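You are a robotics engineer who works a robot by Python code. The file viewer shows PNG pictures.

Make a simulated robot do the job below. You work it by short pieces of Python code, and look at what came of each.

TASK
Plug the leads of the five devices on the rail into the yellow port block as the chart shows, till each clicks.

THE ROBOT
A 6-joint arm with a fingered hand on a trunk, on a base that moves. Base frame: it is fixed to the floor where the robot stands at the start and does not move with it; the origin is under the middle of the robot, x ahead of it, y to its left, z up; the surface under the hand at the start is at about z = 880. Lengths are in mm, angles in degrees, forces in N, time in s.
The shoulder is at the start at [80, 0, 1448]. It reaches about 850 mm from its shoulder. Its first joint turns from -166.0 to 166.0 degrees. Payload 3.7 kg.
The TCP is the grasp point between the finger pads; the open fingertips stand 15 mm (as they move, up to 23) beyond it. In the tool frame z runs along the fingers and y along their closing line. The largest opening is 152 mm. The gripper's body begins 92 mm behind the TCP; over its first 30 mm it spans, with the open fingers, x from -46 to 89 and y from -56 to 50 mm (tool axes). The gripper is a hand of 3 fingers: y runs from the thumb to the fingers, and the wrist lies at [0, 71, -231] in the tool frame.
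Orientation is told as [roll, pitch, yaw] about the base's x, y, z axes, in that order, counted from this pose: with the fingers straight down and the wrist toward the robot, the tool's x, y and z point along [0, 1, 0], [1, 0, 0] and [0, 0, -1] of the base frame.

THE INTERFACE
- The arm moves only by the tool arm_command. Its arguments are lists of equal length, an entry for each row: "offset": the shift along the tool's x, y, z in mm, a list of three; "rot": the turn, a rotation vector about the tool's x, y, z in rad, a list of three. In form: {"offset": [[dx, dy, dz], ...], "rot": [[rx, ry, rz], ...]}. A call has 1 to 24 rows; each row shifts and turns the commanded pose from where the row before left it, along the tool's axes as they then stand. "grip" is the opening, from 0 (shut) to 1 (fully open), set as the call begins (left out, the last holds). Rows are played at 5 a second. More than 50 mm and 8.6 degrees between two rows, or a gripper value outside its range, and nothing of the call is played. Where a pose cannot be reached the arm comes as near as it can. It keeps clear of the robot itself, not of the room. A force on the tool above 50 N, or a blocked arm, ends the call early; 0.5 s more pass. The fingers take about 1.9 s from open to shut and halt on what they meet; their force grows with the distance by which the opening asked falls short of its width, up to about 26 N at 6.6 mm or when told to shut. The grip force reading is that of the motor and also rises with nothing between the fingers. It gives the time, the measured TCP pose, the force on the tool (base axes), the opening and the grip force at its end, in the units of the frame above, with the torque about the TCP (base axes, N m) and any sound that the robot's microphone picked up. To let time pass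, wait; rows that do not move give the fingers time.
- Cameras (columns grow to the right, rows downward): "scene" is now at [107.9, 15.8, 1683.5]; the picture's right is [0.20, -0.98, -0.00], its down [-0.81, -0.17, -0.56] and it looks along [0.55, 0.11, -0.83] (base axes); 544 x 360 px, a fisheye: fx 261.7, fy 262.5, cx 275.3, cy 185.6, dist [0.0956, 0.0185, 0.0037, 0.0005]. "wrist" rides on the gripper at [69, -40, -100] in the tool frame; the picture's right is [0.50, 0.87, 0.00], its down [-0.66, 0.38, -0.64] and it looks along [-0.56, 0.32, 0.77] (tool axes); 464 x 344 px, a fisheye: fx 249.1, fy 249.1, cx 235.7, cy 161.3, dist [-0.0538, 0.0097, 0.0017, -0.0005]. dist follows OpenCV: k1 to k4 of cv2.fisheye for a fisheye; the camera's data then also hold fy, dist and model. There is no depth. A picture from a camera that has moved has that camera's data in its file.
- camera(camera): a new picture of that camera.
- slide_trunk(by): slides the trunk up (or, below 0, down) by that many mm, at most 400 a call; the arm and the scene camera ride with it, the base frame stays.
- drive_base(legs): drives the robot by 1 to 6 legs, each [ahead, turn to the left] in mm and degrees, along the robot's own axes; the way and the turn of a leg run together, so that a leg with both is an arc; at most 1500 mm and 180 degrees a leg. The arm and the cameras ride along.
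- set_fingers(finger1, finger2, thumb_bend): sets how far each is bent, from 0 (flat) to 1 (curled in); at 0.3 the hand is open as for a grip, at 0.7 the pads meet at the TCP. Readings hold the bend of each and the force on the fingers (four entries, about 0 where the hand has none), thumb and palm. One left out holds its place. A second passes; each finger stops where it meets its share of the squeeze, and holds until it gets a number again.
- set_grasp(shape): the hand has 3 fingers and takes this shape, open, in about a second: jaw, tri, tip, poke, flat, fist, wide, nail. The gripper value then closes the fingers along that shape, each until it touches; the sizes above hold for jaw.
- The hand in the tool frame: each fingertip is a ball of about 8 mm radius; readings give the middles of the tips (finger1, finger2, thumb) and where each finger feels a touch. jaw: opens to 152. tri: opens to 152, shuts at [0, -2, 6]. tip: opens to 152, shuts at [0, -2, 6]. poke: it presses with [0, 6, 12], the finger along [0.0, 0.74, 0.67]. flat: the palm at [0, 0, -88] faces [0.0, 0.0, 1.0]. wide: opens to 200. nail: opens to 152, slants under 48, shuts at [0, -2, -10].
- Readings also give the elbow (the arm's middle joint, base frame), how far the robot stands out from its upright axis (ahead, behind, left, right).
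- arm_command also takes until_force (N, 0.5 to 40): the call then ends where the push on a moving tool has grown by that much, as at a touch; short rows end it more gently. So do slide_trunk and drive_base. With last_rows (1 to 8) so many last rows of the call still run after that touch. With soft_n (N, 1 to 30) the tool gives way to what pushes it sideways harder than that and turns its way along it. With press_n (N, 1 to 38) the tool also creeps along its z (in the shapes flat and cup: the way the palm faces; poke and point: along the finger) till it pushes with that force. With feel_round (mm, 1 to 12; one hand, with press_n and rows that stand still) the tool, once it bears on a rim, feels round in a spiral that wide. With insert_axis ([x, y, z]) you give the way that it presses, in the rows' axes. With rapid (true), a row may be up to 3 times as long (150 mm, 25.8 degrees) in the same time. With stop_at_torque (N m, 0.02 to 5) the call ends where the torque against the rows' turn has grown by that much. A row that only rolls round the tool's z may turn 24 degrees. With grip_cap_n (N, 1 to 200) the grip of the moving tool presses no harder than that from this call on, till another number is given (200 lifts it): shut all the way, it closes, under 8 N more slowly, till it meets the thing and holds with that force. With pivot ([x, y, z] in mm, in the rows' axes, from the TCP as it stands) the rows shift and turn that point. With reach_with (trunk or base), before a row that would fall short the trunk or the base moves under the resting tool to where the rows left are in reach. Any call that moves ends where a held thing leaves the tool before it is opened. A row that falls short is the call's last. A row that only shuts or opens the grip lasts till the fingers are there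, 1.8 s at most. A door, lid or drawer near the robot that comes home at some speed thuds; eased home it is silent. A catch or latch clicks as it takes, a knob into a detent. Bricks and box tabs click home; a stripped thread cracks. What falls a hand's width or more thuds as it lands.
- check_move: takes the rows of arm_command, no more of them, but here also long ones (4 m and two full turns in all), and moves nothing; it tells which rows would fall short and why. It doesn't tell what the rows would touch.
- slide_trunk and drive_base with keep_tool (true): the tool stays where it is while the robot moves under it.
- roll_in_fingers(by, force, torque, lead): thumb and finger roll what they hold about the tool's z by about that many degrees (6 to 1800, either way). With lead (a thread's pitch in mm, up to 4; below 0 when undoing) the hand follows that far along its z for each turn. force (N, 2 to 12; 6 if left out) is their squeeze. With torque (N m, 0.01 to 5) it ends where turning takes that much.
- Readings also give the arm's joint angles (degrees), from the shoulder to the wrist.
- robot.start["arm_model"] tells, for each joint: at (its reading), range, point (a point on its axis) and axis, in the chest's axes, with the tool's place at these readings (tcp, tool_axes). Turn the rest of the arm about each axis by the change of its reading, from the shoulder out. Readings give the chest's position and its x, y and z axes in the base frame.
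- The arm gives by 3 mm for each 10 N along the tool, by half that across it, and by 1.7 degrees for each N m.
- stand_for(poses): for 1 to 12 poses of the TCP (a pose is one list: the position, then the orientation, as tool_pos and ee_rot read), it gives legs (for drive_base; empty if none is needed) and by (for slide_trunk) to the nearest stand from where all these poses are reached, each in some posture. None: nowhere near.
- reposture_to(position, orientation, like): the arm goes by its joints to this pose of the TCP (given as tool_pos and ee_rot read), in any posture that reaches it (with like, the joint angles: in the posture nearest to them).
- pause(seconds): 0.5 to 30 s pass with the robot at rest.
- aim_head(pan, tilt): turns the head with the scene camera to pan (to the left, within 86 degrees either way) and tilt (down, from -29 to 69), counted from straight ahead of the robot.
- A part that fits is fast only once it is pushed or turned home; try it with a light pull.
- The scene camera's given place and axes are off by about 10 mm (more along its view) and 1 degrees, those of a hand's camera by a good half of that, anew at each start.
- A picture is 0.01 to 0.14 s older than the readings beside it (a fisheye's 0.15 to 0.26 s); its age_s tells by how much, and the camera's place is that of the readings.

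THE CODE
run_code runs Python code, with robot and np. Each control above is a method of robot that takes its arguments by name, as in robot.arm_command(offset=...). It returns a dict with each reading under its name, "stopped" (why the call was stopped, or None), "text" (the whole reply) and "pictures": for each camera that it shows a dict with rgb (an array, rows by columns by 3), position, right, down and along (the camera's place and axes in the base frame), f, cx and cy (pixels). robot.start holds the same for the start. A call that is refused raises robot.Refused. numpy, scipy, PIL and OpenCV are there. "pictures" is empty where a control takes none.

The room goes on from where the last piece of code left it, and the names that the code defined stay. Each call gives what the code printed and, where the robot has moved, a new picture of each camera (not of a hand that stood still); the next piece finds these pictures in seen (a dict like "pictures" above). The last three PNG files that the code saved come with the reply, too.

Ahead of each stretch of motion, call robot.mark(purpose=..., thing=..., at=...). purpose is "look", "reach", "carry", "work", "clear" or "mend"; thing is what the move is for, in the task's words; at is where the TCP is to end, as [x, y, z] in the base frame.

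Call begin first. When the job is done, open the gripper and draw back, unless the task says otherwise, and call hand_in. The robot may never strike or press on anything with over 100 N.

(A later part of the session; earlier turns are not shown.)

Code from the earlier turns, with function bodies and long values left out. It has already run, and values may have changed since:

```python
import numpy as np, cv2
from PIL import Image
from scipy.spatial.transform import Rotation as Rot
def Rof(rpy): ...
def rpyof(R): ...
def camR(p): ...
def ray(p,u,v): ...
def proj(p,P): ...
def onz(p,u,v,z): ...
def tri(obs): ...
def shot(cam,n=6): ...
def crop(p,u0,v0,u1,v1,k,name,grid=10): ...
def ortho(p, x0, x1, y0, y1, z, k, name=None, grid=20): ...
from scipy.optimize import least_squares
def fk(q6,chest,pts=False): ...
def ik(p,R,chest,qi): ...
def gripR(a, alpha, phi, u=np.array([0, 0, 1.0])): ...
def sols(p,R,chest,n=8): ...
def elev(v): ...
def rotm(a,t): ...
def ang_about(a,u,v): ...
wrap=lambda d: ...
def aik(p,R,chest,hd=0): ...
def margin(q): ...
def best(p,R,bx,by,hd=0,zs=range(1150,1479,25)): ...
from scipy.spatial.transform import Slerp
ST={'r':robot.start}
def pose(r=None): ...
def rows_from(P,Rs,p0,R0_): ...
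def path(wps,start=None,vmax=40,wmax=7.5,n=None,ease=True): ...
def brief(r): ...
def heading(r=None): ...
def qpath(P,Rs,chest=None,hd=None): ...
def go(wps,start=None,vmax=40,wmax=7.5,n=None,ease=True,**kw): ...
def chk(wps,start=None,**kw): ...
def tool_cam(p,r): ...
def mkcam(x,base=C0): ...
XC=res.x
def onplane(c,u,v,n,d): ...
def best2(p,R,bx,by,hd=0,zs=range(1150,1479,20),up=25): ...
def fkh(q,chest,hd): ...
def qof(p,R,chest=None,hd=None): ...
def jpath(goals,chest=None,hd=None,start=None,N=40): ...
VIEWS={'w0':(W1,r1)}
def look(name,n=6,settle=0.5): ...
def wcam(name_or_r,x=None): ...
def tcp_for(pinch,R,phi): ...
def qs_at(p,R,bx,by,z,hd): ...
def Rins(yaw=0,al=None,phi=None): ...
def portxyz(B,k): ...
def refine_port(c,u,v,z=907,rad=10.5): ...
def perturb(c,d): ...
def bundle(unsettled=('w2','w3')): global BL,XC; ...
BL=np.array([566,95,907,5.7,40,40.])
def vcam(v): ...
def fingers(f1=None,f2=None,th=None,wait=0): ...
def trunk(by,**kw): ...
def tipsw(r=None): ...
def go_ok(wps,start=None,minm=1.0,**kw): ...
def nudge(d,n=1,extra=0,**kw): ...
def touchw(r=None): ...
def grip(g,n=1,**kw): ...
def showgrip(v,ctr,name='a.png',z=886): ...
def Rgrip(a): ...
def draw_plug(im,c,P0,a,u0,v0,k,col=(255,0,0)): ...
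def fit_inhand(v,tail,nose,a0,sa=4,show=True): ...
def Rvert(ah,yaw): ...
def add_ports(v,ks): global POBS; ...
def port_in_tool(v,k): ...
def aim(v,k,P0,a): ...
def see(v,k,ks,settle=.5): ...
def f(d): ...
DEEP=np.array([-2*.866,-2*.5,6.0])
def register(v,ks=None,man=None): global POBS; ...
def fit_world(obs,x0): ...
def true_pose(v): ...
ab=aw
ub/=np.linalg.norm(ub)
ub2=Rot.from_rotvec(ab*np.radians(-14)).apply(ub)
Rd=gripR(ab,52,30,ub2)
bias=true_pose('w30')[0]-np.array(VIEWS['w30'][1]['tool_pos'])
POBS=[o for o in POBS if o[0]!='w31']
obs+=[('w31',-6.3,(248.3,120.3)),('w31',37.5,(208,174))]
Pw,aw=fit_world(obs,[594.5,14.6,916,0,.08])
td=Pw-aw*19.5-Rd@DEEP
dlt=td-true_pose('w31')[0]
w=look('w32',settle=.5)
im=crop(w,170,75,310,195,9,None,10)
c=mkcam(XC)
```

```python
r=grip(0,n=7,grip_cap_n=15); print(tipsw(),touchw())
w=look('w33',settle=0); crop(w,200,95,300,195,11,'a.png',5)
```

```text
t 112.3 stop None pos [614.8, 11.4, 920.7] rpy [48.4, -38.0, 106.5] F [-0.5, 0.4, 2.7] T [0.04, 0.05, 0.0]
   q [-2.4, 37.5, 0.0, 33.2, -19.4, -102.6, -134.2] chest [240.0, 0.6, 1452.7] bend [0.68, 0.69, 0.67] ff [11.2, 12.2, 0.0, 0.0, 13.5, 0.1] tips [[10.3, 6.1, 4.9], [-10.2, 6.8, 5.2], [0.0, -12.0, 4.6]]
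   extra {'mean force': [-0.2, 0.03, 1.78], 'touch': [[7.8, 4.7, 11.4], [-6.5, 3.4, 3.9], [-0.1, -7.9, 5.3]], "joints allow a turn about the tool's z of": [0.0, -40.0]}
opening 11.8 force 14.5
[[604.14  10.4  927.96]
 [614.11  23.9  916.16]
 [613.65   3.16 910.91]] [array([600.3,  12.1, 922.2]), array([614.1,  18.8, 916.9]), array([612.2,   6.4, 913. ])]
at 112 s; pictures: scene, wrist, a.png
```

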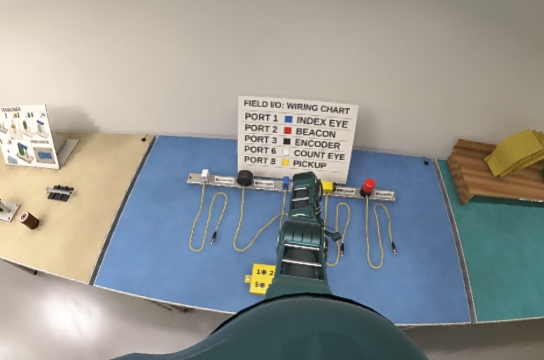

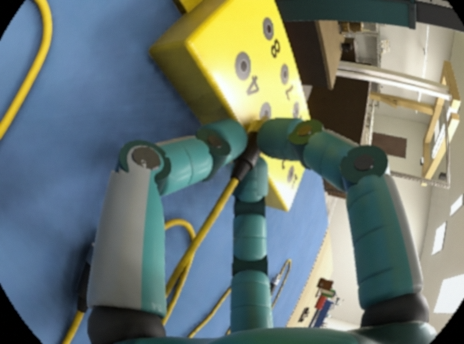

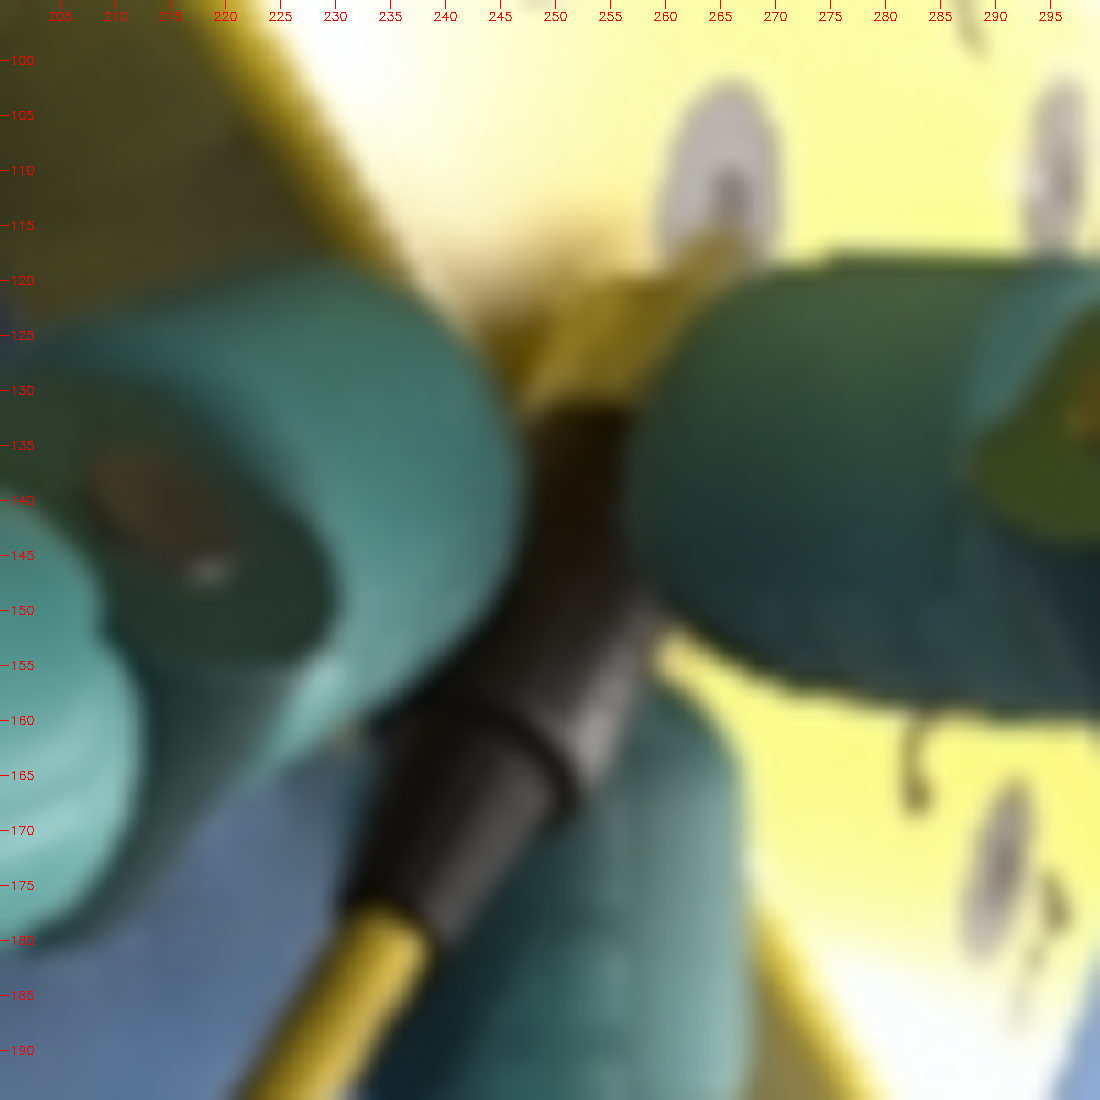

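```python
robot.mark(purpose='carry',thing='plug of the encoder lead',at=[572,18,940])
r=nudge([3,0,25],n=5,extra=1)
w=look('w34',settle=.5); brief(ST['r']); crop(w,200,95,300,195,11,'a.png',5)
```

```text
t 114.0 stop None pos [617.7, 12.7, 942.6] rpy [48.1, -37.9, 106.7] F [-0.5, 0.5, -0.1] T [0.01, -0.01, 0.02]
   q [-2.6, 34.8, 0.0, 44.0, -20.2, -110.2, -136.9] chest [240.5, 0.7, 1452.7] bend [0.69, 0.69, 0.67] ff [8.2, 11.2, 0.1, 0.0, 11.5, 0.0] tips [[10.3, 6.9, 4.7], [-10.2, 6.8, 5.2], [0.0, -12.0, 4.6]]
   extra {'touch': [[5.8, 3.2, 8.2], [-6.7, 3.4, 4.1], [-0.1, -7.7, 3.9]], "joints allow a turn about the tool's z of": [20.0, -40.0]}
t 114.5 stop None pos [617.7, 12.7, 942.5] rpy [48.1, -37.9, 106.7] F [-0.1, -0.7, -0.4] T [-0.01, -0.01, -0.02]
   q [-2.6, 34.9, 0.0, 43.9, -20.1, -110.1, -136.9] chest [240.4, 0.7, 1452.7] bend [0.69, 0.69, 0.67] ff [8.4, 11.3, 0.1, 0.1, 11.5, 0.1] tips [[10.3, 6.9, 4.7], [-10.2, 6.8, 5.2], [0.0, -12.0, 4.6]]
   extra {'mean force': [-0.1, -0.11, -0.22], 'touch': [[6.0, 2.8, 8.3], [-5.8, 3.0, 4.8], [-0.1, -7.3, 3.6]]}
at 114 s; pictures: scene, wrist, a.png
```

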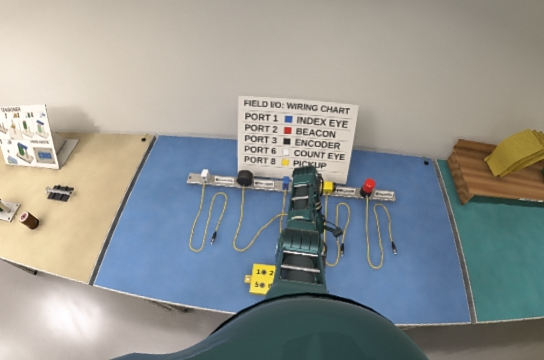

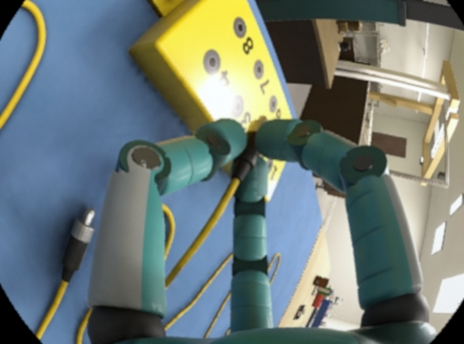

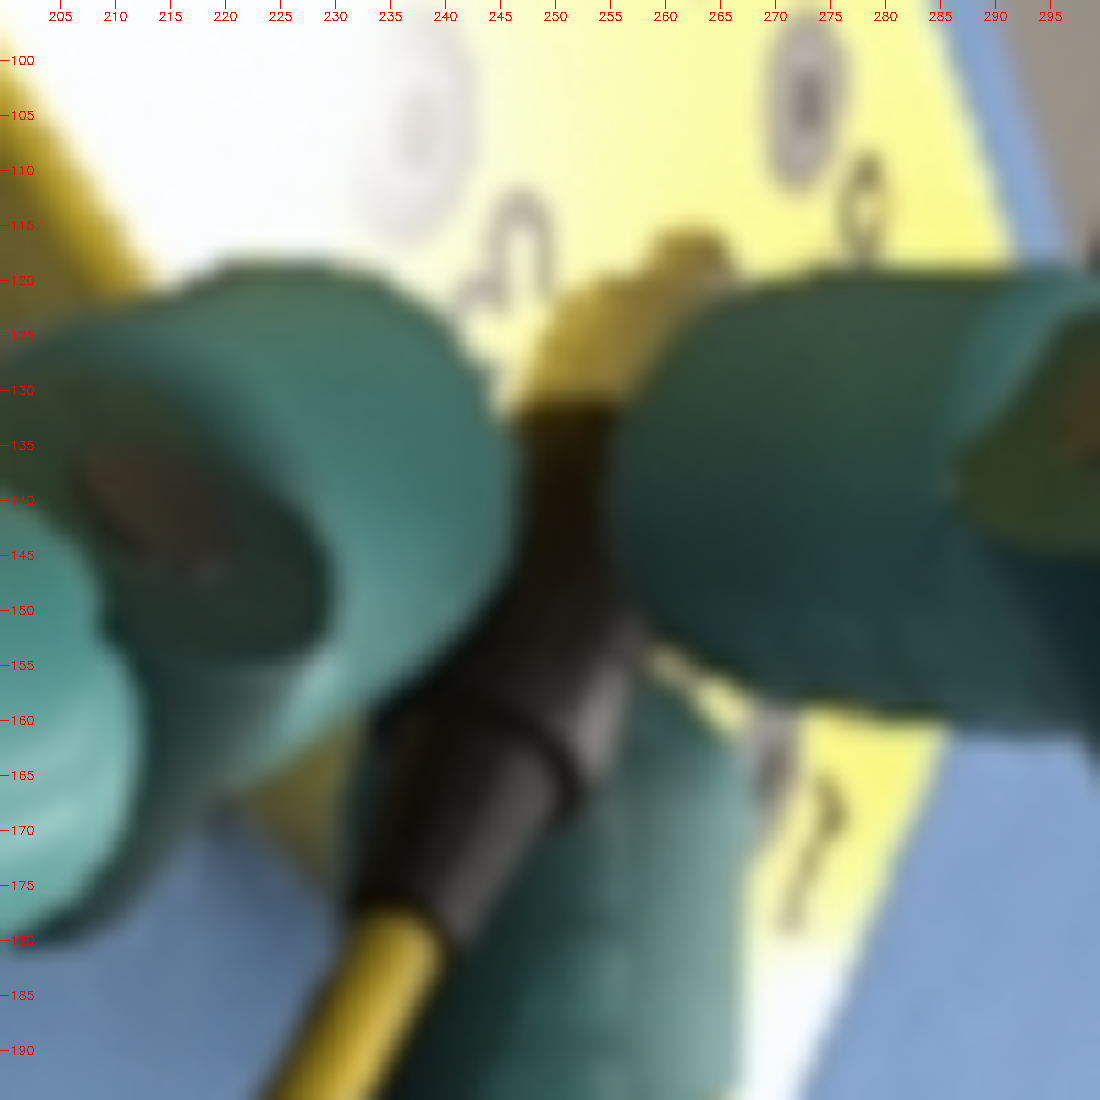

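```python
def fit3(v,pts,a0,sa=12,show=True,extra=()):
    w,r=VIEWS[v]; c=mkcam(XC); T=[np.array(t) for t in r['touch'] if t is not None]+[np.array(t) for t in extra]
    F=[np.array(f) for f,t in zip(r['fingertips'],r['touch']) if t is not None]
    b1=np.cross(a0,[.5,-.866,0]);b1/=np.linalg.norm(b1);b2=np.cross(a0,b1)
    def un(x):
        a=a0+b1*np.radians(x[3])+b2*np.radians(x[4]); return x[:3],a/np.linalg.norm(a)
    dist=lambda P,P0,a:np.linalg.norm(np.cross(P-P0,a))
    def f(x):
        P0,a=un(x); dF=np.array([dist(q,P0,a) for q in F])
        return np.r_[np.concatenate([(proj(c,P0-s*a)-uv)/.7 for s,uv in pts]),[(dist(t,P0,a)-5.3)/.9 for t in T],(dF-dF.mean())/.9,x[3:]/sa]
    s=least_squares(f,np.r_[np.mean(T,0)+19*a0,0,0]); P0,a=un(s.x)
    J=s.jac; cov=np.linalg.inv(J.T@J)
    print('nut front',P0,'axis',a,'alpha',round(np.degrees(np.arcsin(a[2])),1),'dev',s.x[3:],'sd',np.sqrt(np.diag(cov)),'\nres',s.fun,'\ntips at',[round((P0-q)@a,1) for q in np.array(r['fingertips'])],'dist',[round(dist(q,P0,a),1) for q in np.array(r['fingertips'])],'tip',P0+9*a)
    if show:
        im=crop(w,200,95,300,195,11,None,5); draw_plug(im,c,P0,a,200,95,11); Image.fromarray(im).save('a.png')
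    return P0,a
P0h,ah=fit3('w34',[(-6.3,(262,119.5)),(37.5,(235.8,180.3))],Rd.T@aw)
```

```text
nut front [ 6.38  2.58 20.98] axis [0.4  0.17 0.9 ] alpha 64.4 dev [-13.08  -2.3 ] sd [0.42 0.38 0.55 1.06 1.02] 
res [ 0.01 -0.07 -0.16 -0.02 -0.05  0.75  1.51  0.37  0.01 -0.38 -1.09 -0.19] 
tips at [np.float64(12.4), np.float64(20.1), np.float64(19.8)] dist [np.float64(12.1), np.float64(11.7), np.float64(11.4)] tip [ 9.96  4.12 29.1 ]
at 114 s; pictures: a.png
```

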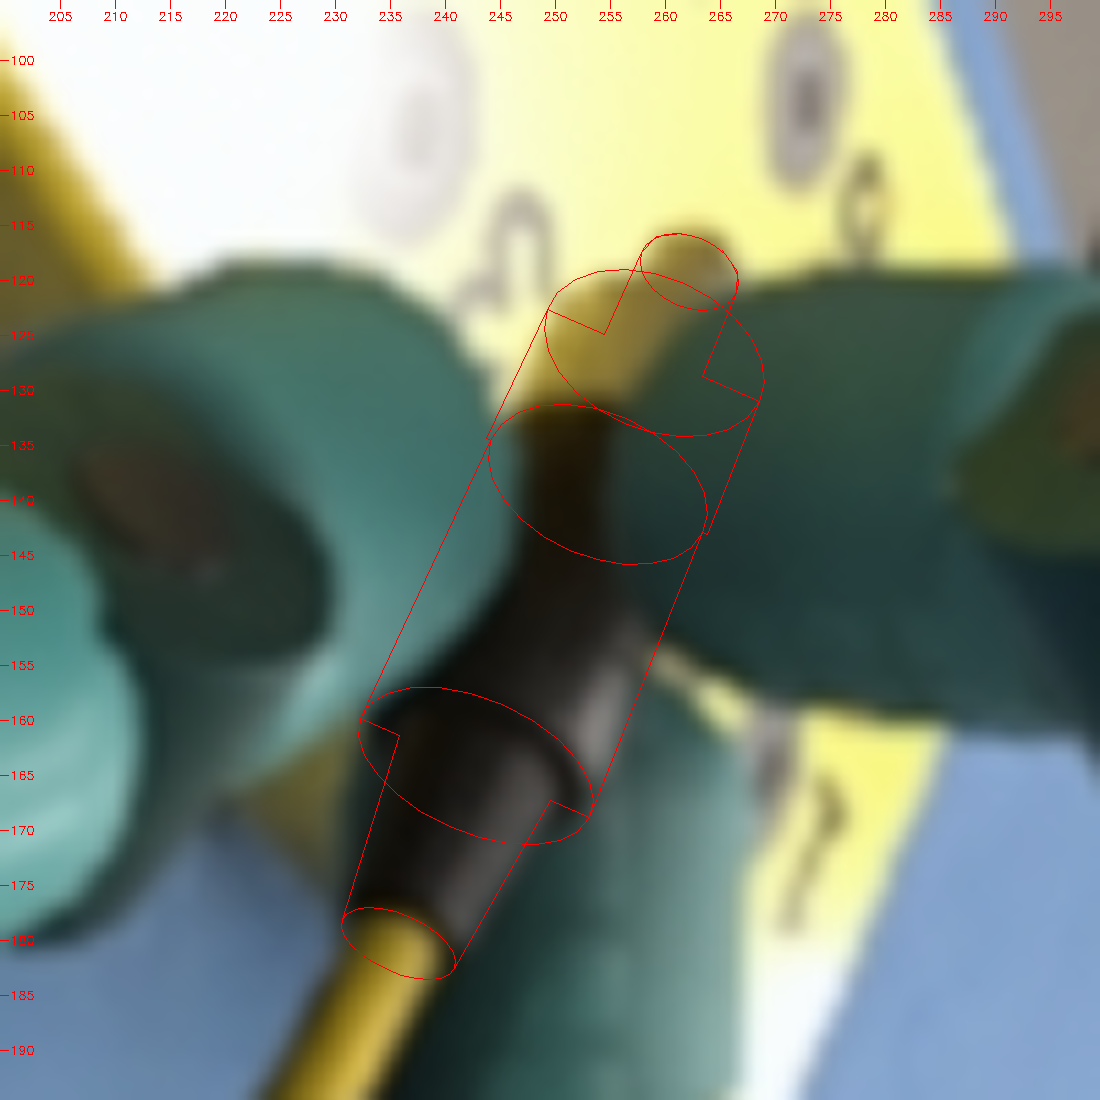

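```python
Ri=Rvert(ah,6.1); P3=portxyz(BL,3); tip_h=P0h+9*ah
tins=P3+[0,0,30]-Ri@tip_h; print(tins)
for back in (60,100,130):
    q=qof(tins-[0,0,40],Ri,[240.4-back,.7,1452.7],0); print(back,np.round(q),'elbow',np.round(fkh(q,np.zeros(3),0)[2][2]))
p,R=pose(); sl=Slerp([0,1],Rot.from_matrix([R,Ri])); BACK=80
wp=[(p+[8,0,8],sl(.15).as_matrix()),([640,15,962],sl(.55).as_matrix()),(tins+[BACK,0,0],Ri)]
P,Rs,_,_=path(wp,wmax=6.5); qpath(P,Rs); chk(wp,wmax=6.5)
```

```text
[573.66  18.72 971.06]
60 [-21. -17. 117. -48. -73. -86.] elbow [  15.  -24. -336.]
100 [-17. -11. 112. -46. -72. -90.] elbow [  50.   -9. -342.]
130 [-15.  -6. 108. -46. -70. -91.] elbow [  78.   -0. -343.]
[619.  13. 944.] [  -3.   33.   50.  -21. -112. -137.] 3
[622.  13. 947.] [  -3.   29.   60.  -21. -114. -137.] 1
[626.  13. 951.] [  -3.   25.   71.  -22. -115. -136.] 0
[629.  13. 954.] [  -3.   22.   80.  -23. -115. -135.] 0
[632.  13. 956.] [  -4.   18.   88.  -24. -114. -134.] 1
[635.  14. 958.] [  -5.   15.   95.  -25. -112. -132.] 3
[637.  14. 960.] [  -5.   12.  101.  -26. -110. -130.] 5
[640.  15. 962.] [  -7.    8.  107.  -28. -107. -127.] 8
[642.  15. 963.] [  -8.    5.  112.  -29. -103. -124.] 12
[644.  16. 965.] [  -9.    1.  116.  -31.  -99. -120.] 16
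[647.  17. 967.] [ -11.   -2.  119.  -33.  -94. -115.] 21
[649.  17. 968.] [ -13.   -6.  121.  -36.  -89. -110.] 26
[651.  18. 970.] [ -15.  -10.  123.  -40.  -84. -104.] 24
[653.  18. 971.] [-18. -12. 123. -44. -80. -98.] 24
[654.  19. 971.] [-19. -13. 123. -46. -79. -95.] 24
15 every row is in reach
fingertips at the last pose, as now bent (base frame): [[646.0, 18.0, 964.0], [662.0, 27.0, 972.0], [662.0, 7.0, 971.0]]
at 114 s; pictures: scene, wrist
```

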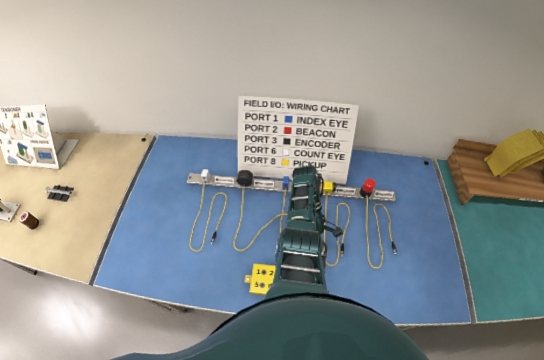

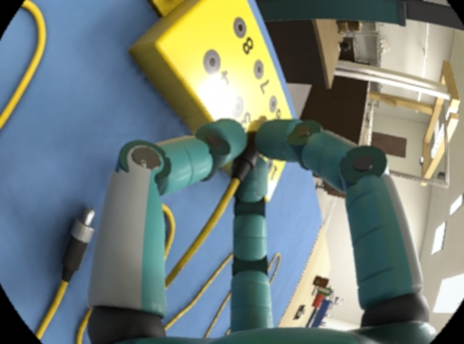

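```python
wp=[(p+[12,0,1],sl(.15).as_matrix()),([648,15,950],sl(.55).as_matrix()),(tins+[BACK,0,0],Ri)]
r=go_ok(wp,wmax=6.5)
if not r['stopped']:
    r=robot.drive_base(legs=[[-BACK,0]]); ST['r']=r; brief(r)
    w=look('w35',settle=.8); brief(ST['r'])
    c=wcam('w35'); im=crop(w,0,0,464,344,3,None,20)
    for k in range(1,9):
        u,v=proj(c,portxyz(BL,k)); cv2.circle(im,(int((u+.5)*3),int((v+.5)*3)),3,(255,0,0),-1)
    Image.fromarray(im).save('a.png'); crop(w,200,95,300,195,11,'b.png',5)
```

```text
t 118.1 stop None pos [653.4, 17.2, 973.6] rpy [-23.9, 9.5, 117.3] F [-0.2, 0.3, 0.6] T [-0.01, -0.02, 0.02]
   q [-18.0, -13.3, 0.0, 123.1, -45.0, -78.4, -95.5] chest [240.3, 0.7, 1452.7] bend [0.69, 0.69, 0.67] ff [7.7, 11.0, 0.0, 0.0, 11.5, 0.0] tips [[10.3, 6.9, 4.7], [-10.2, 6.8, 5.2], [0.0, -12.0, 4.6]]
   extra {'touch': [[6.1, 3.4, 7.5], [-5.7, 2.4, 3.7], [-0.1, -6.8, 4.2]], "joints allow a turn about the tool's z of": [50.0, -50.0]}
t 119.8 stop None pos [577.0, 18.1, 973.1] rpy [-23.8, 9.5, 117.3] F [0.4, 0.6, -0.1] T [0.02, 0.03, 0.01]
   q [-18.0, -13.3, 0.0, 123.2, -44.9, -78.5, -95.5] chest [164.0, 0.3, 1453.6] bend [0.69, 0.69, 0.67] ff [8.7, 12.5, 0.1, 0.0, 13.9, 0.0] tips [[10.3, 6.9, 4.7], [-10.2, 6.8, 5.2], [0.0, -12.0, 4.6]]
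   extra {'touch': [[5.9, 2.6, 6.4], [-6.1, 2.1, 4.1], [-0.4, -6.8, 5.3]]}
t 120.6 stop None pos [576.9, 18.1, 972.9] rpy [-23.8, 9.5, 117.3] F [0.2, 1.3, -0.1] T [0.01, 0.01, 0.02]
   q [-18.0, -13.4, 0.0, 123.2, -44.9, -78.5, -95.5] chest [163.9, 0.3, 1453.6] bend [0.69, 0.69, 0.67] ff [9.4, 13.7, 0.1, 0.1, 14.7, 0.0] tips [[10.3, 6.9, 4.7], [-10.2, 6.8, 5.2], [0.0, -12.0, 4.6]]
   extra {'mean force': [0.08, -0.01, -0.12], 'touch': [[6.0, 3.4, 7.0], [-5.8, 2.7, 4.3], [0.0, -7.5, 3.4]]}
at 121 s; pictures: scene, wrist, a.png, b.png
```

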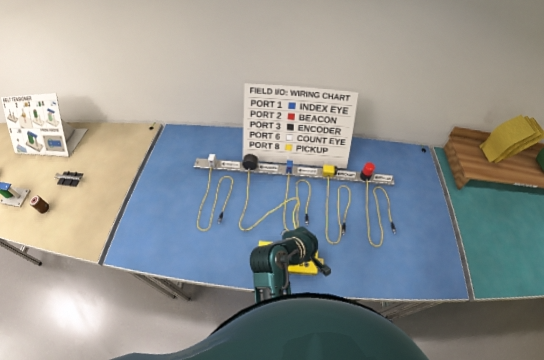

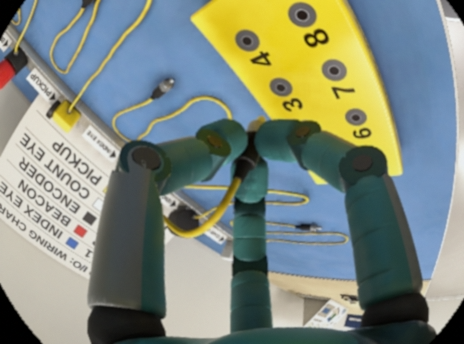

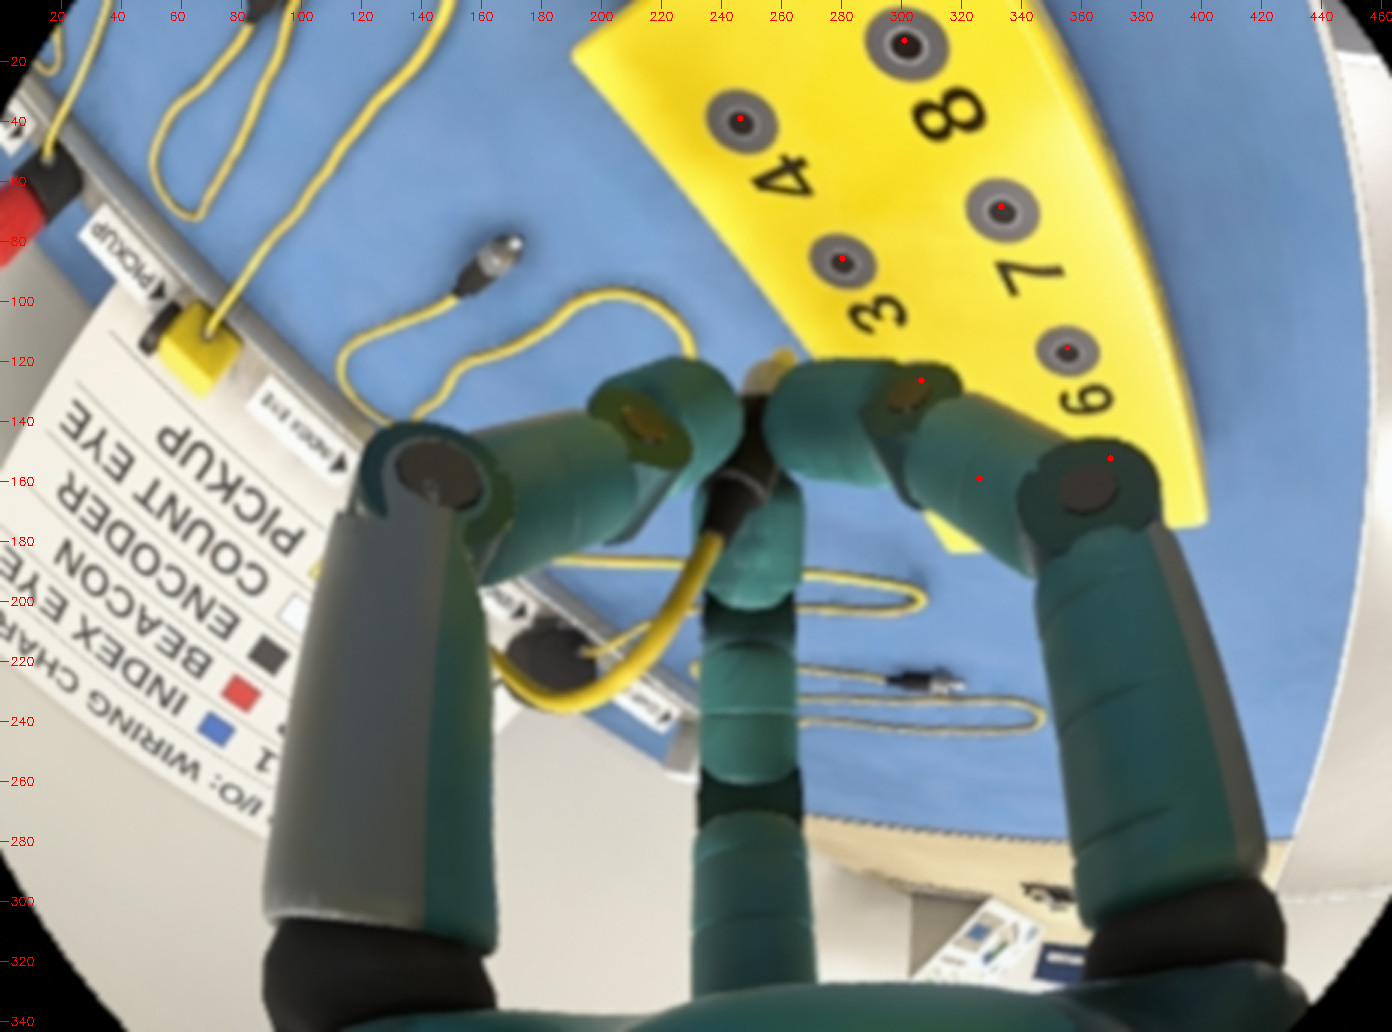

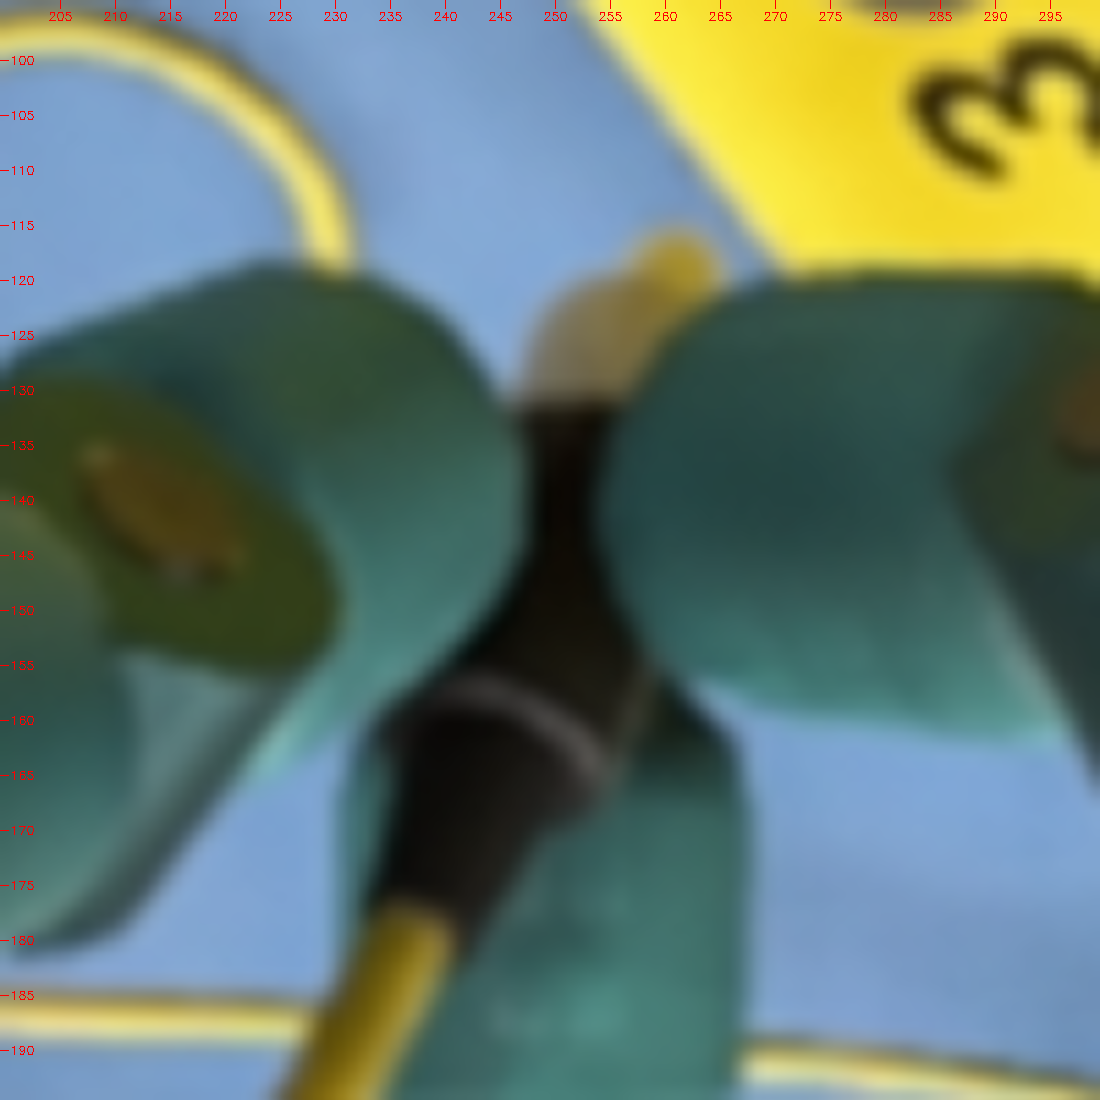

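```python
register('w35',[3,4,6,7,8])
P0h,ah=fit3('w35',[(-6.3,(260.8,119.6)),(37.5,(236.8,180))],ah)
d,aw=aim('w35',3,P0h,ah)
def upright(v,ah):
    # turn (world rotation) that makes the plug vertical
    _,M=port_in_tool(v,1); aw=M.T@ah; ax=np.cross(aw,[0,0,-1.]); return Rot.from_rotvec(ax/max(np.linalg.norm(ax),1e-9)*np.arcsin(np.linalg.norm(ax))).as_matrix()
def move_tip(d,Q,tip,n=5,extra=1,**kw):
    p,R=pose(); R2=Q@R; p2=p+R@tip+np.array(d)-R2@tip
    P,Rs,p0,R0_=path([(p2,R2)],n=n,ease=n>=4); off,rot=rows_from(P,Rs,p0,R0_)
    r=robot.arm_command(offset=off+[[0,0,0]]*extra,rot=rot+[[0,0,0]]*extra,**kw); ST['r']=r; brief(r); return r
r=move_tip(d+[0,0,4],upright('w35',ah),P0h+9*ah,n=6)
w=see('w36',3,[4,7,8]); d,aw=aim('w36',3,P0h,ah)
```

```text
w35 3 [280.48  86.98] [0.21 1.31] 7.86
w35 4 [246.72  40.3 ] [0.32 1.16] 7.91
w35 6 [355.56 116.85] [0.06 1.6 ] 7.74
w35 7 [333.9   69.97] [0.46 1.76] 7.85
w35 8 [301.65  13.22] [0.48 0.38] 8.22
w35 VD [ 0.28 -0.25 -1.01 -0.08 -0.01  0.05] res [-0.1 -0.  -0.2 -0.1  0.3 -0.1  0.  -0.4  0.   0.6]
nut front [ 6.11  2.22 21.02] axis [0.37 0.16 0.92] alpha 66.4 dev [-2.07  0.22] sd [0.42 0.38 0.58 0.97 0.98] 
res [ 0.16 -0.03 -0.    0.07  0.83  0.83  1.57  0.26  0.33 -0.59 -0.17  0.02] 
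tips at [np.float64(12.7), np.float64(19.8), np.float64(19.5)] dist [np.float64(12.0), np.float64(12.1), np.float64(11.3)] tip [ 9.41  3.64 29.27]
port - tip (world) [ -4.12   0.92 -30.88] plug axis (world) [ 0.03  0.01 -1.  ] tilt 1.7680528566644564
t 122.5 stop None pos [574.7, 17.7, 945.3] rpy [-21.9, 8.9, 117.4] F [0.2, -0.4, -0.3] T [0.01, 0.0, -0.01]
   q [-18.2, -13.1, 0.0, 118.1, -45.2, -76.8, -93.3] chest [162.4, -0.1, 1453.8] bend [0.69, 0.69, 0.67] ff [9.2, 13.4, 0.1, 0.0, 14.7, 0.0] tips [[10.3, 6.9, 4.7], [-10.2, 6.8, 5.2], [0.0, -12.0, 4.6]]
   extra {'touch': [[6.3, 2.5, 7.0], [-5.4, 3.5, 4.3], [-0.3, -6.7, 4.1]], "joints allow a turn about the tool's z of": [60.0, -60.0]}
t 123.0 stop None pos [574.5, 17.6, 945.2] rpy [-21.7, 8.9, 117.5] F [0.8, 0.3, 0.2] T [-0.02, 0.0, -0.02]
   q [-18.2, -13.1, 0.0, 118.1, -45.2, -76.8, -93.3] chest [162.4, -0.2, 1453.8] bend [0.69, 0.69, 0.67] ff [9.3, 13.6, 0.1, 0.0, 14.7, 0.0] tips [[10.3, 6.9, 4.7], [-10.2, 6.8, 5.2], [0.0, -12.0, 4.6]]
   extra {'mean force': [0.18, 0.0, 0.0], 'touch': [[6.3, 3.2, 7.2], [-5.3, 2.9, 3.9], [0.2, -6.9, 3.7]]}
w36 4 [225.83  61.67] [ 0.29 -1.56] 7.92
w36 7 [325.06  93.75] [ 0.08 -1.02] 7.8
w36 8 [287.38  30.91] [ 0.18 -1.36] 7.95
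VD [ 0.21  0.45  0.4  -0.01 -0.06  0.07]
code65:15: RuntimeWarning: invalid value encountered in arccos
  print('port - tip (world)',d,'plug axis (world)',aw,'tilt',np.degrees(np.arccos(-aw[2]))); return d,aw
port - tip (world) [-0.58  0.8  -4.65] plug axis (world) [-0.  0. -1.] tilt nan
at 123 s; pictures: scene, wrist, a.png, b.png
```

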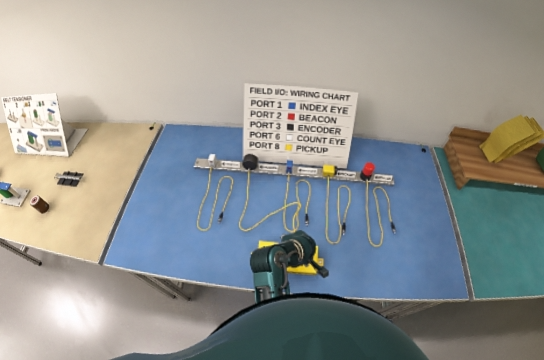

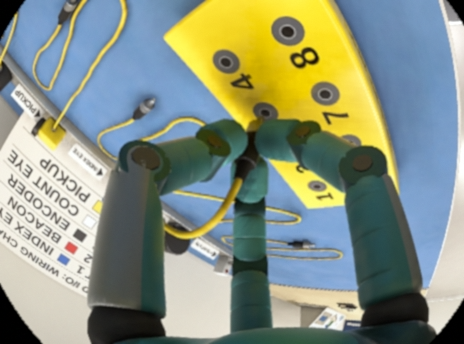

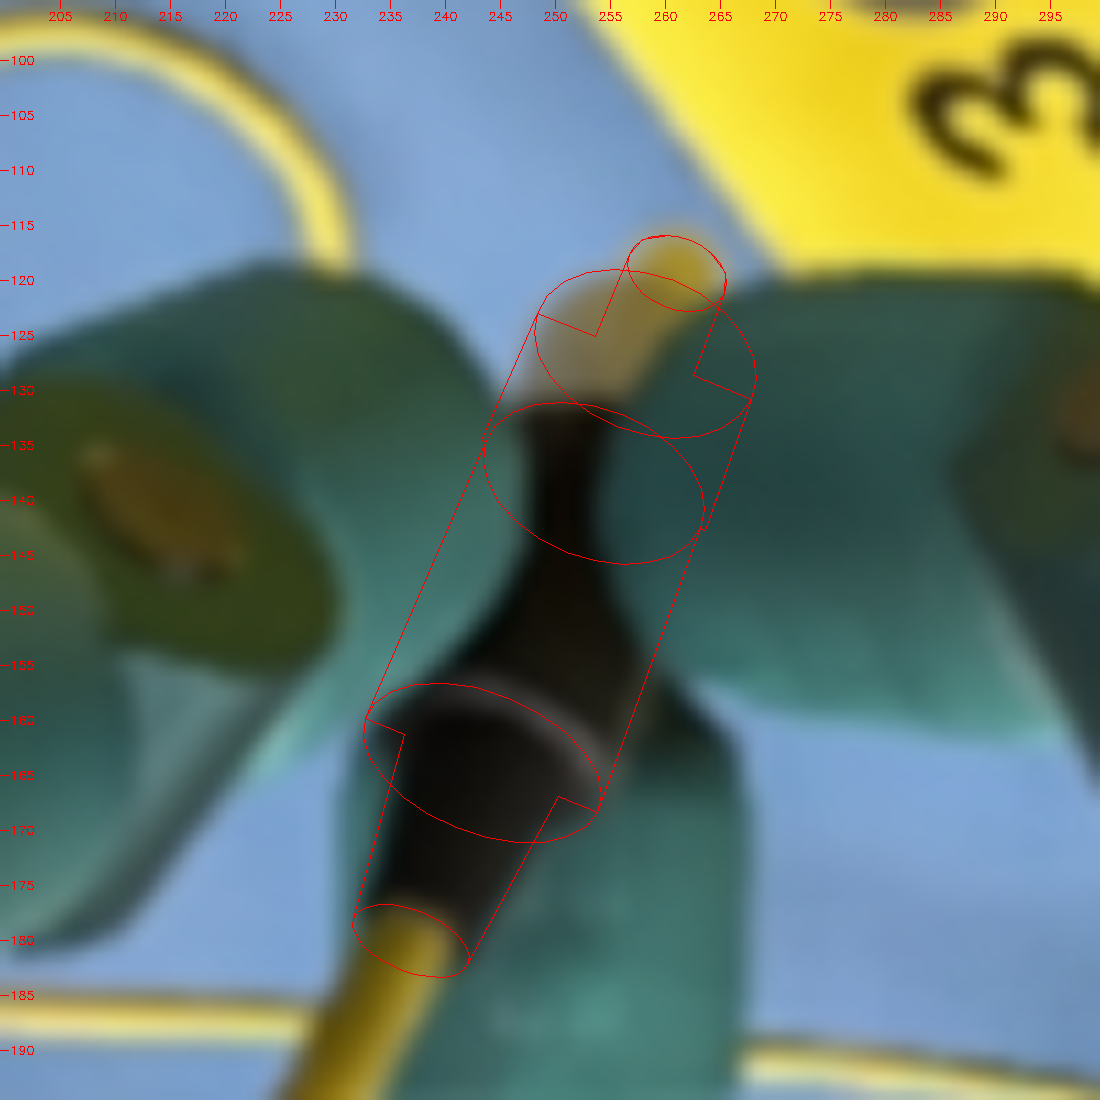

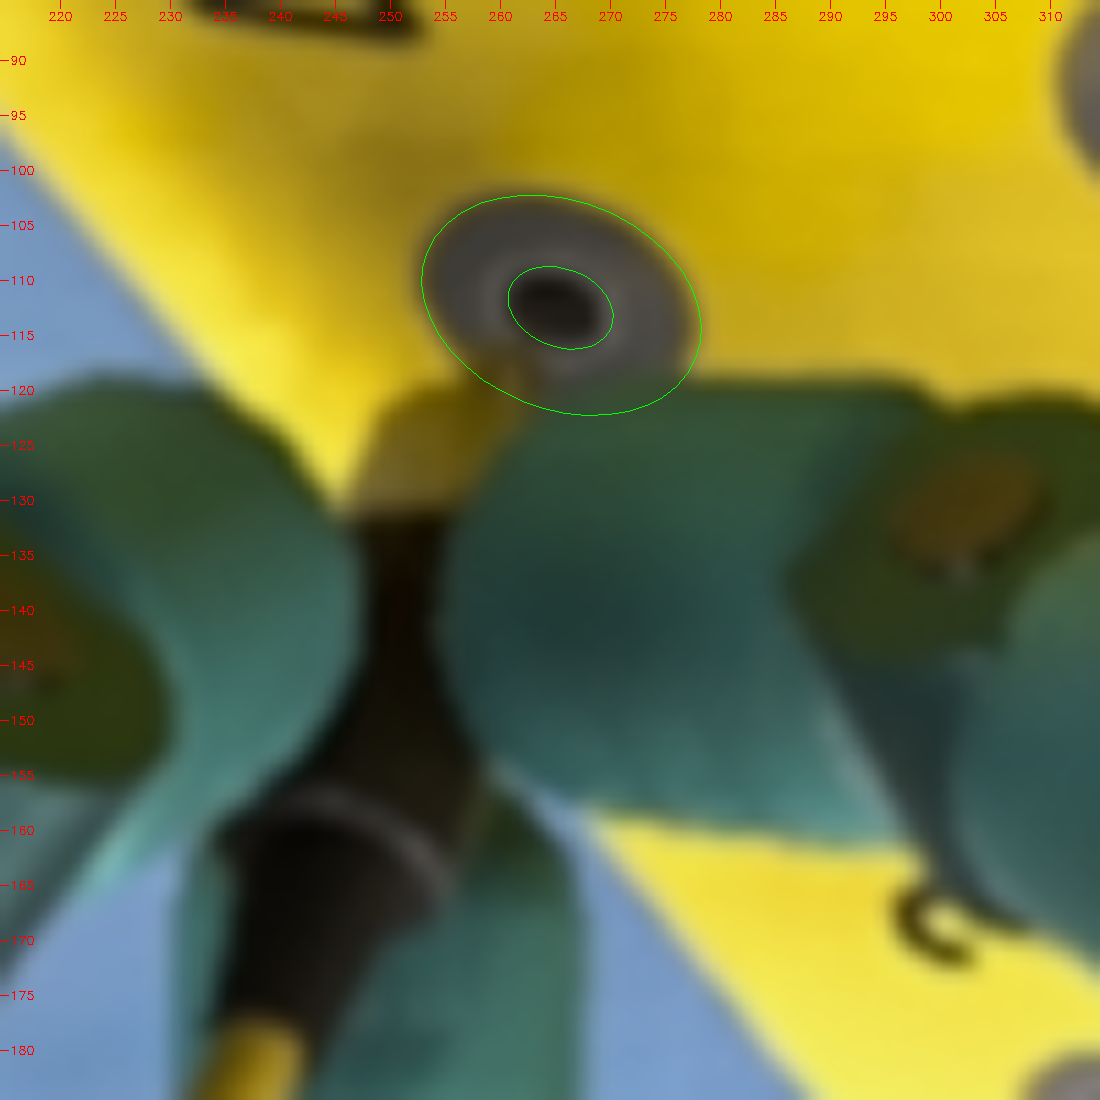

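```python
robot.mark(purpose='work',thing='plug of the encoder lead, port 3',at=[574,18,931])
def mf(r): return r.get('mean force',r['wrist_force'])
r=nudge([-.5,.8,-3],n=2)
r=nudge([0,0,-4.2],n=4,extra=3)
w=see('w37',3,[4,7,8],settle=0); d,aw=aim('w37',3,P0h,ah)
```

```text
t 123.9 stop None pos [572.7, 19.8, 944.0] rpy [-21.7, 8.9, 117.5] F [-0.3, 0.5, 0.0] T [0.01, 0.02, 0.05]
   q [-18.6, -13.3, 0.0, 117.6, -45.5, -76.6, -92.6] chest [162.2, -0.2, 1453.8] bend [0.69, 0.69, 0.67] ff [9.2, 13.3, 0.0, 0.0, 14.5, 0.0] tips [[10.3, 6.9, 4.7], [-10.2, 6.8, 5.2], [0.0, -12.0, 4.6]]
   extra {'touch': [[6.6, 3.2, 6.9], [-5.6, 3.0, 3.5], [0.2, -6.6, 4.4]], "joints allow a turn about the tool's z of": [60.0, -60.0]}
t 125.8 stop None pos [571.9, 19.1, 940.5] rpy [-21.8, 9.0, 117.6] F [0.1, -0.9, 3.6] T [-0.06, 0.01, -0.01]
   q [-18.8, -13.4, 0.0, 116.9, -45.8, -76.2, -91.8] chest [161.9, -0.6, 1453.9] bend [0.69, 0.69, 0.67] ff [9.1, 13.3, 0.1, 0.0, 14.9, 0.0] tips [[10.3, 6.9, 4.7], [-10.2, 6.8, 5.2], [0.0, -12.0, 4.6]]
   extra {'mean force': [-0.3, -1.19, 2.67], 'touch': [[5.8, 3.2, 7.0], [-6.6, 3.0, 4.1], [0.2, -7.3, 3.6]], "joints allow a turn about the tool's z of": [60.0, -60.0]}
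t 125.8 stop None pos [571.9, 19.1, 940.5] rpy [-21.8, 9.0, 117.6] F [0.1, -0.9, 3.6] T [-0.06, 0.01, -0.01]
   q [-18.8, -13.4, 0.0, 116.9, -45.8, -76.2, -91.8] chest [161.9, -0.6, 1453.9] bend [0.69, 0.69, 0.67] ff [9.1, 13.3, 0.1, 0.0, 14.9, 0.0] tips [[10.3, 6.9, 4.7], [-10.2, 6.8, 5.2], [0.0, -12.0, 4.6]]
   extra {'mean force': [-0.3, -1.19, 2.67], 'touch': [[5.8, 3.2, 7.0], [-6.6, 3.0, 4.1], [0.2, -7.3, 3.6]], "joints allow a turn about the tool's z of": [60.0, -60.0]}
w37 4 [218.27  65.96] [ 0.77 -0.73] 7.99
w37 7 [320.73  98.93] [1.55 0.17] 7.99
w37 8 [280.96  34.11] [ 1.45 -0.75] 8.07
VD [ 0.93  0.29 -0.58 -0.03 -0.06  0.04]
port - tip (world) [ 1.18 -0.44  1.06] plug axis (world) [ 0.  0. -1.] tilt nan
at 126 s; pictures: scene, wrist, b.png
```

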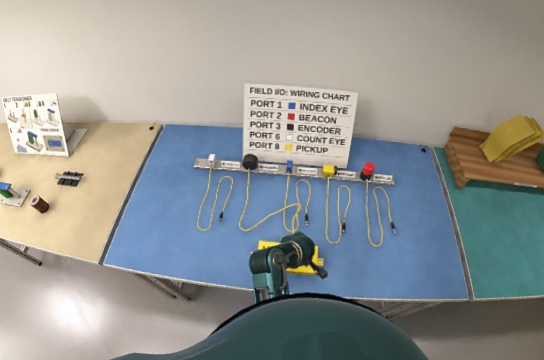

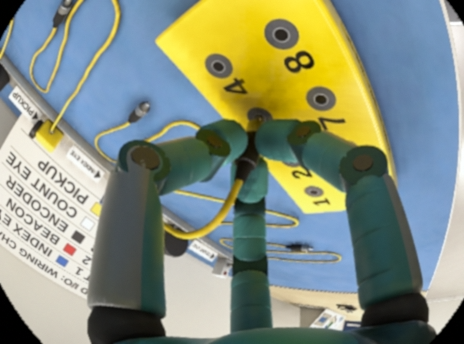

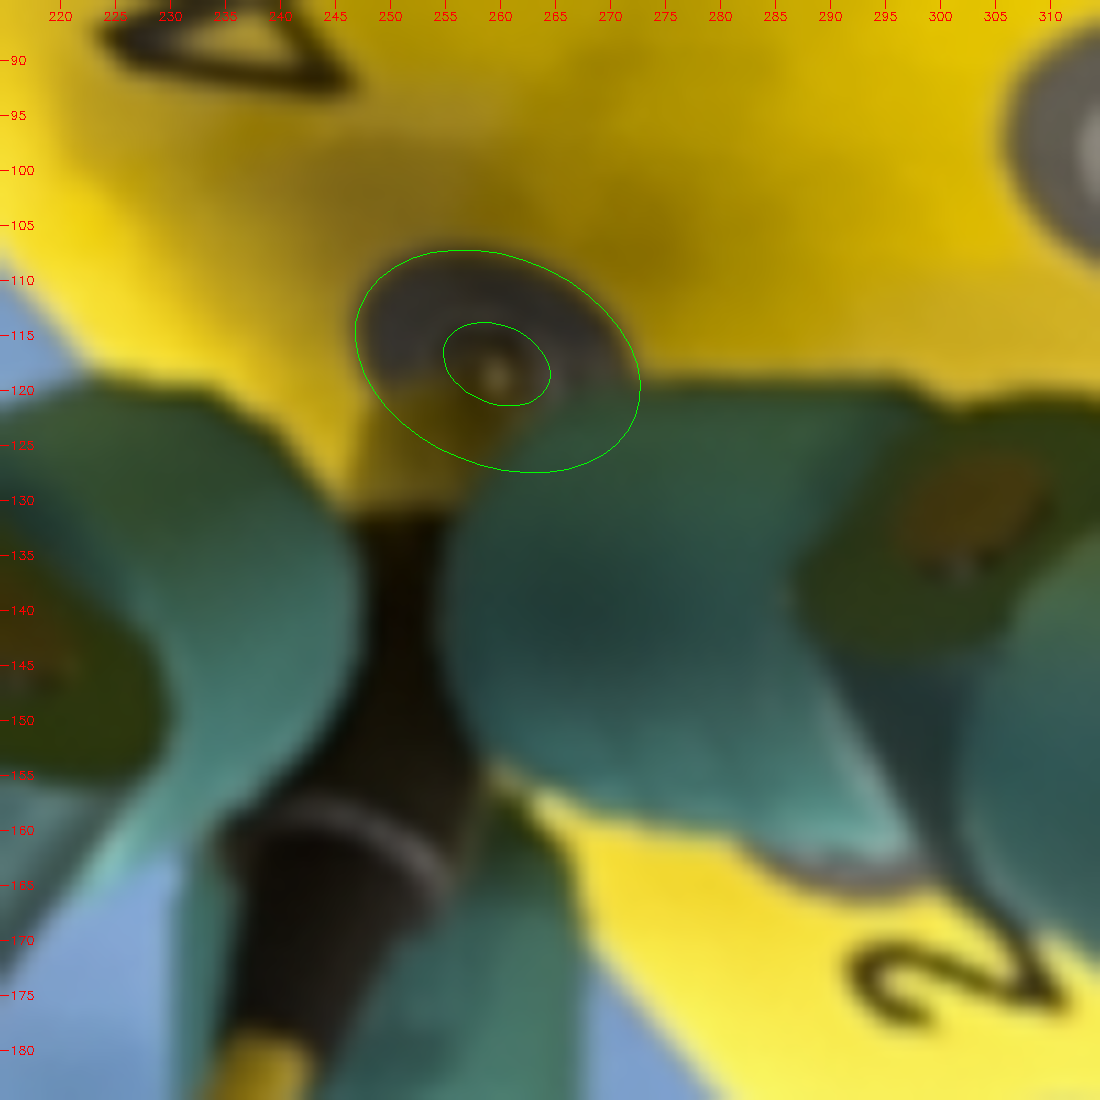

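```python
r=nudge([1.0,-.7,-.5],n=2,extra=3)
w=see('w38',3,[4,7,8],settle=0); d,aw=aim('w38',3,P0h,ah)
```

```text
t 127.3 stop None pos [573.2, 17.7, 941.2] rpy [-21.7, 8.9, 117.5] F [-1.0, 0.4, 3.3] T [0.01, 0.06, 0.01]
   q [-18.2, -13.2, 0.0, 116.8, -45.5, -75.9, -92.3] chest [161.7, -0.3, 1454.1] bend [0.69, 0.69, 0.67] ff [9.8, 13.5, 0.0, 0.0, 14.4, 0.0] tips [[10.3, 6.9, 4.7], [-10.2, 6.8, 5.2], [0.0, -12.0, 4.6]]
   extra {'mean force': [-1.16, 0.0, 2.39], 'touch': [[6.3, 1.9, 6.9], [-5.9, 4.0, 3.6], [-0.4, -6.8, 3.5]], "joints allow a turn about the tool's z of": [60.0, -60.0]}
t 127.3 stop None pos [573.2, 17.7, 941.2] rpy [-21.7, 8.9, 117.5] F [-1.0, 0.4, 3.3] T [0.01, 0.06, 0.01]
   q [-18.2, -13.2, 0.0, 116.8, -45.5, -75.9, -92.3] chest [161.7, -0.3, 1454.1] bend [0.69, 0.69, 0.67] ff [9.8, 13.5, 0.0, 0.0, 14.4, 0.0] tips [[10.3, 6.9, 4.7], [-10.2, 6.8, 5.2], [0.0, -12.0, 4.6]]
   extra {'mean force': [-1.16, 0.0, 2.39], 'touch': [[6.3, 1.9, 6.9], [-5.9, 4.0, 3.6], [-0.4, -6.8, 3.5]], "joints allow a turn about the tool's z of": [60.0, -60.0]}
w38 4 [220.51  67.24] [-0.44 -0.18] 8.07
w38 7 [322.94 100.38] [0.71 0.97] 7.99
w38 8 [283.67  35.68] [ 0.4  -0.23] 8.14
VD [ 0.62  0.45 -1.25 -0.05 -0.04  0.08]
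port - tip (world) [0.34 0.78 1.09] plug axis (world) [-0.  0. -1.] tilt nan
at 127 s; pictures: scene, wrist, b.png
```

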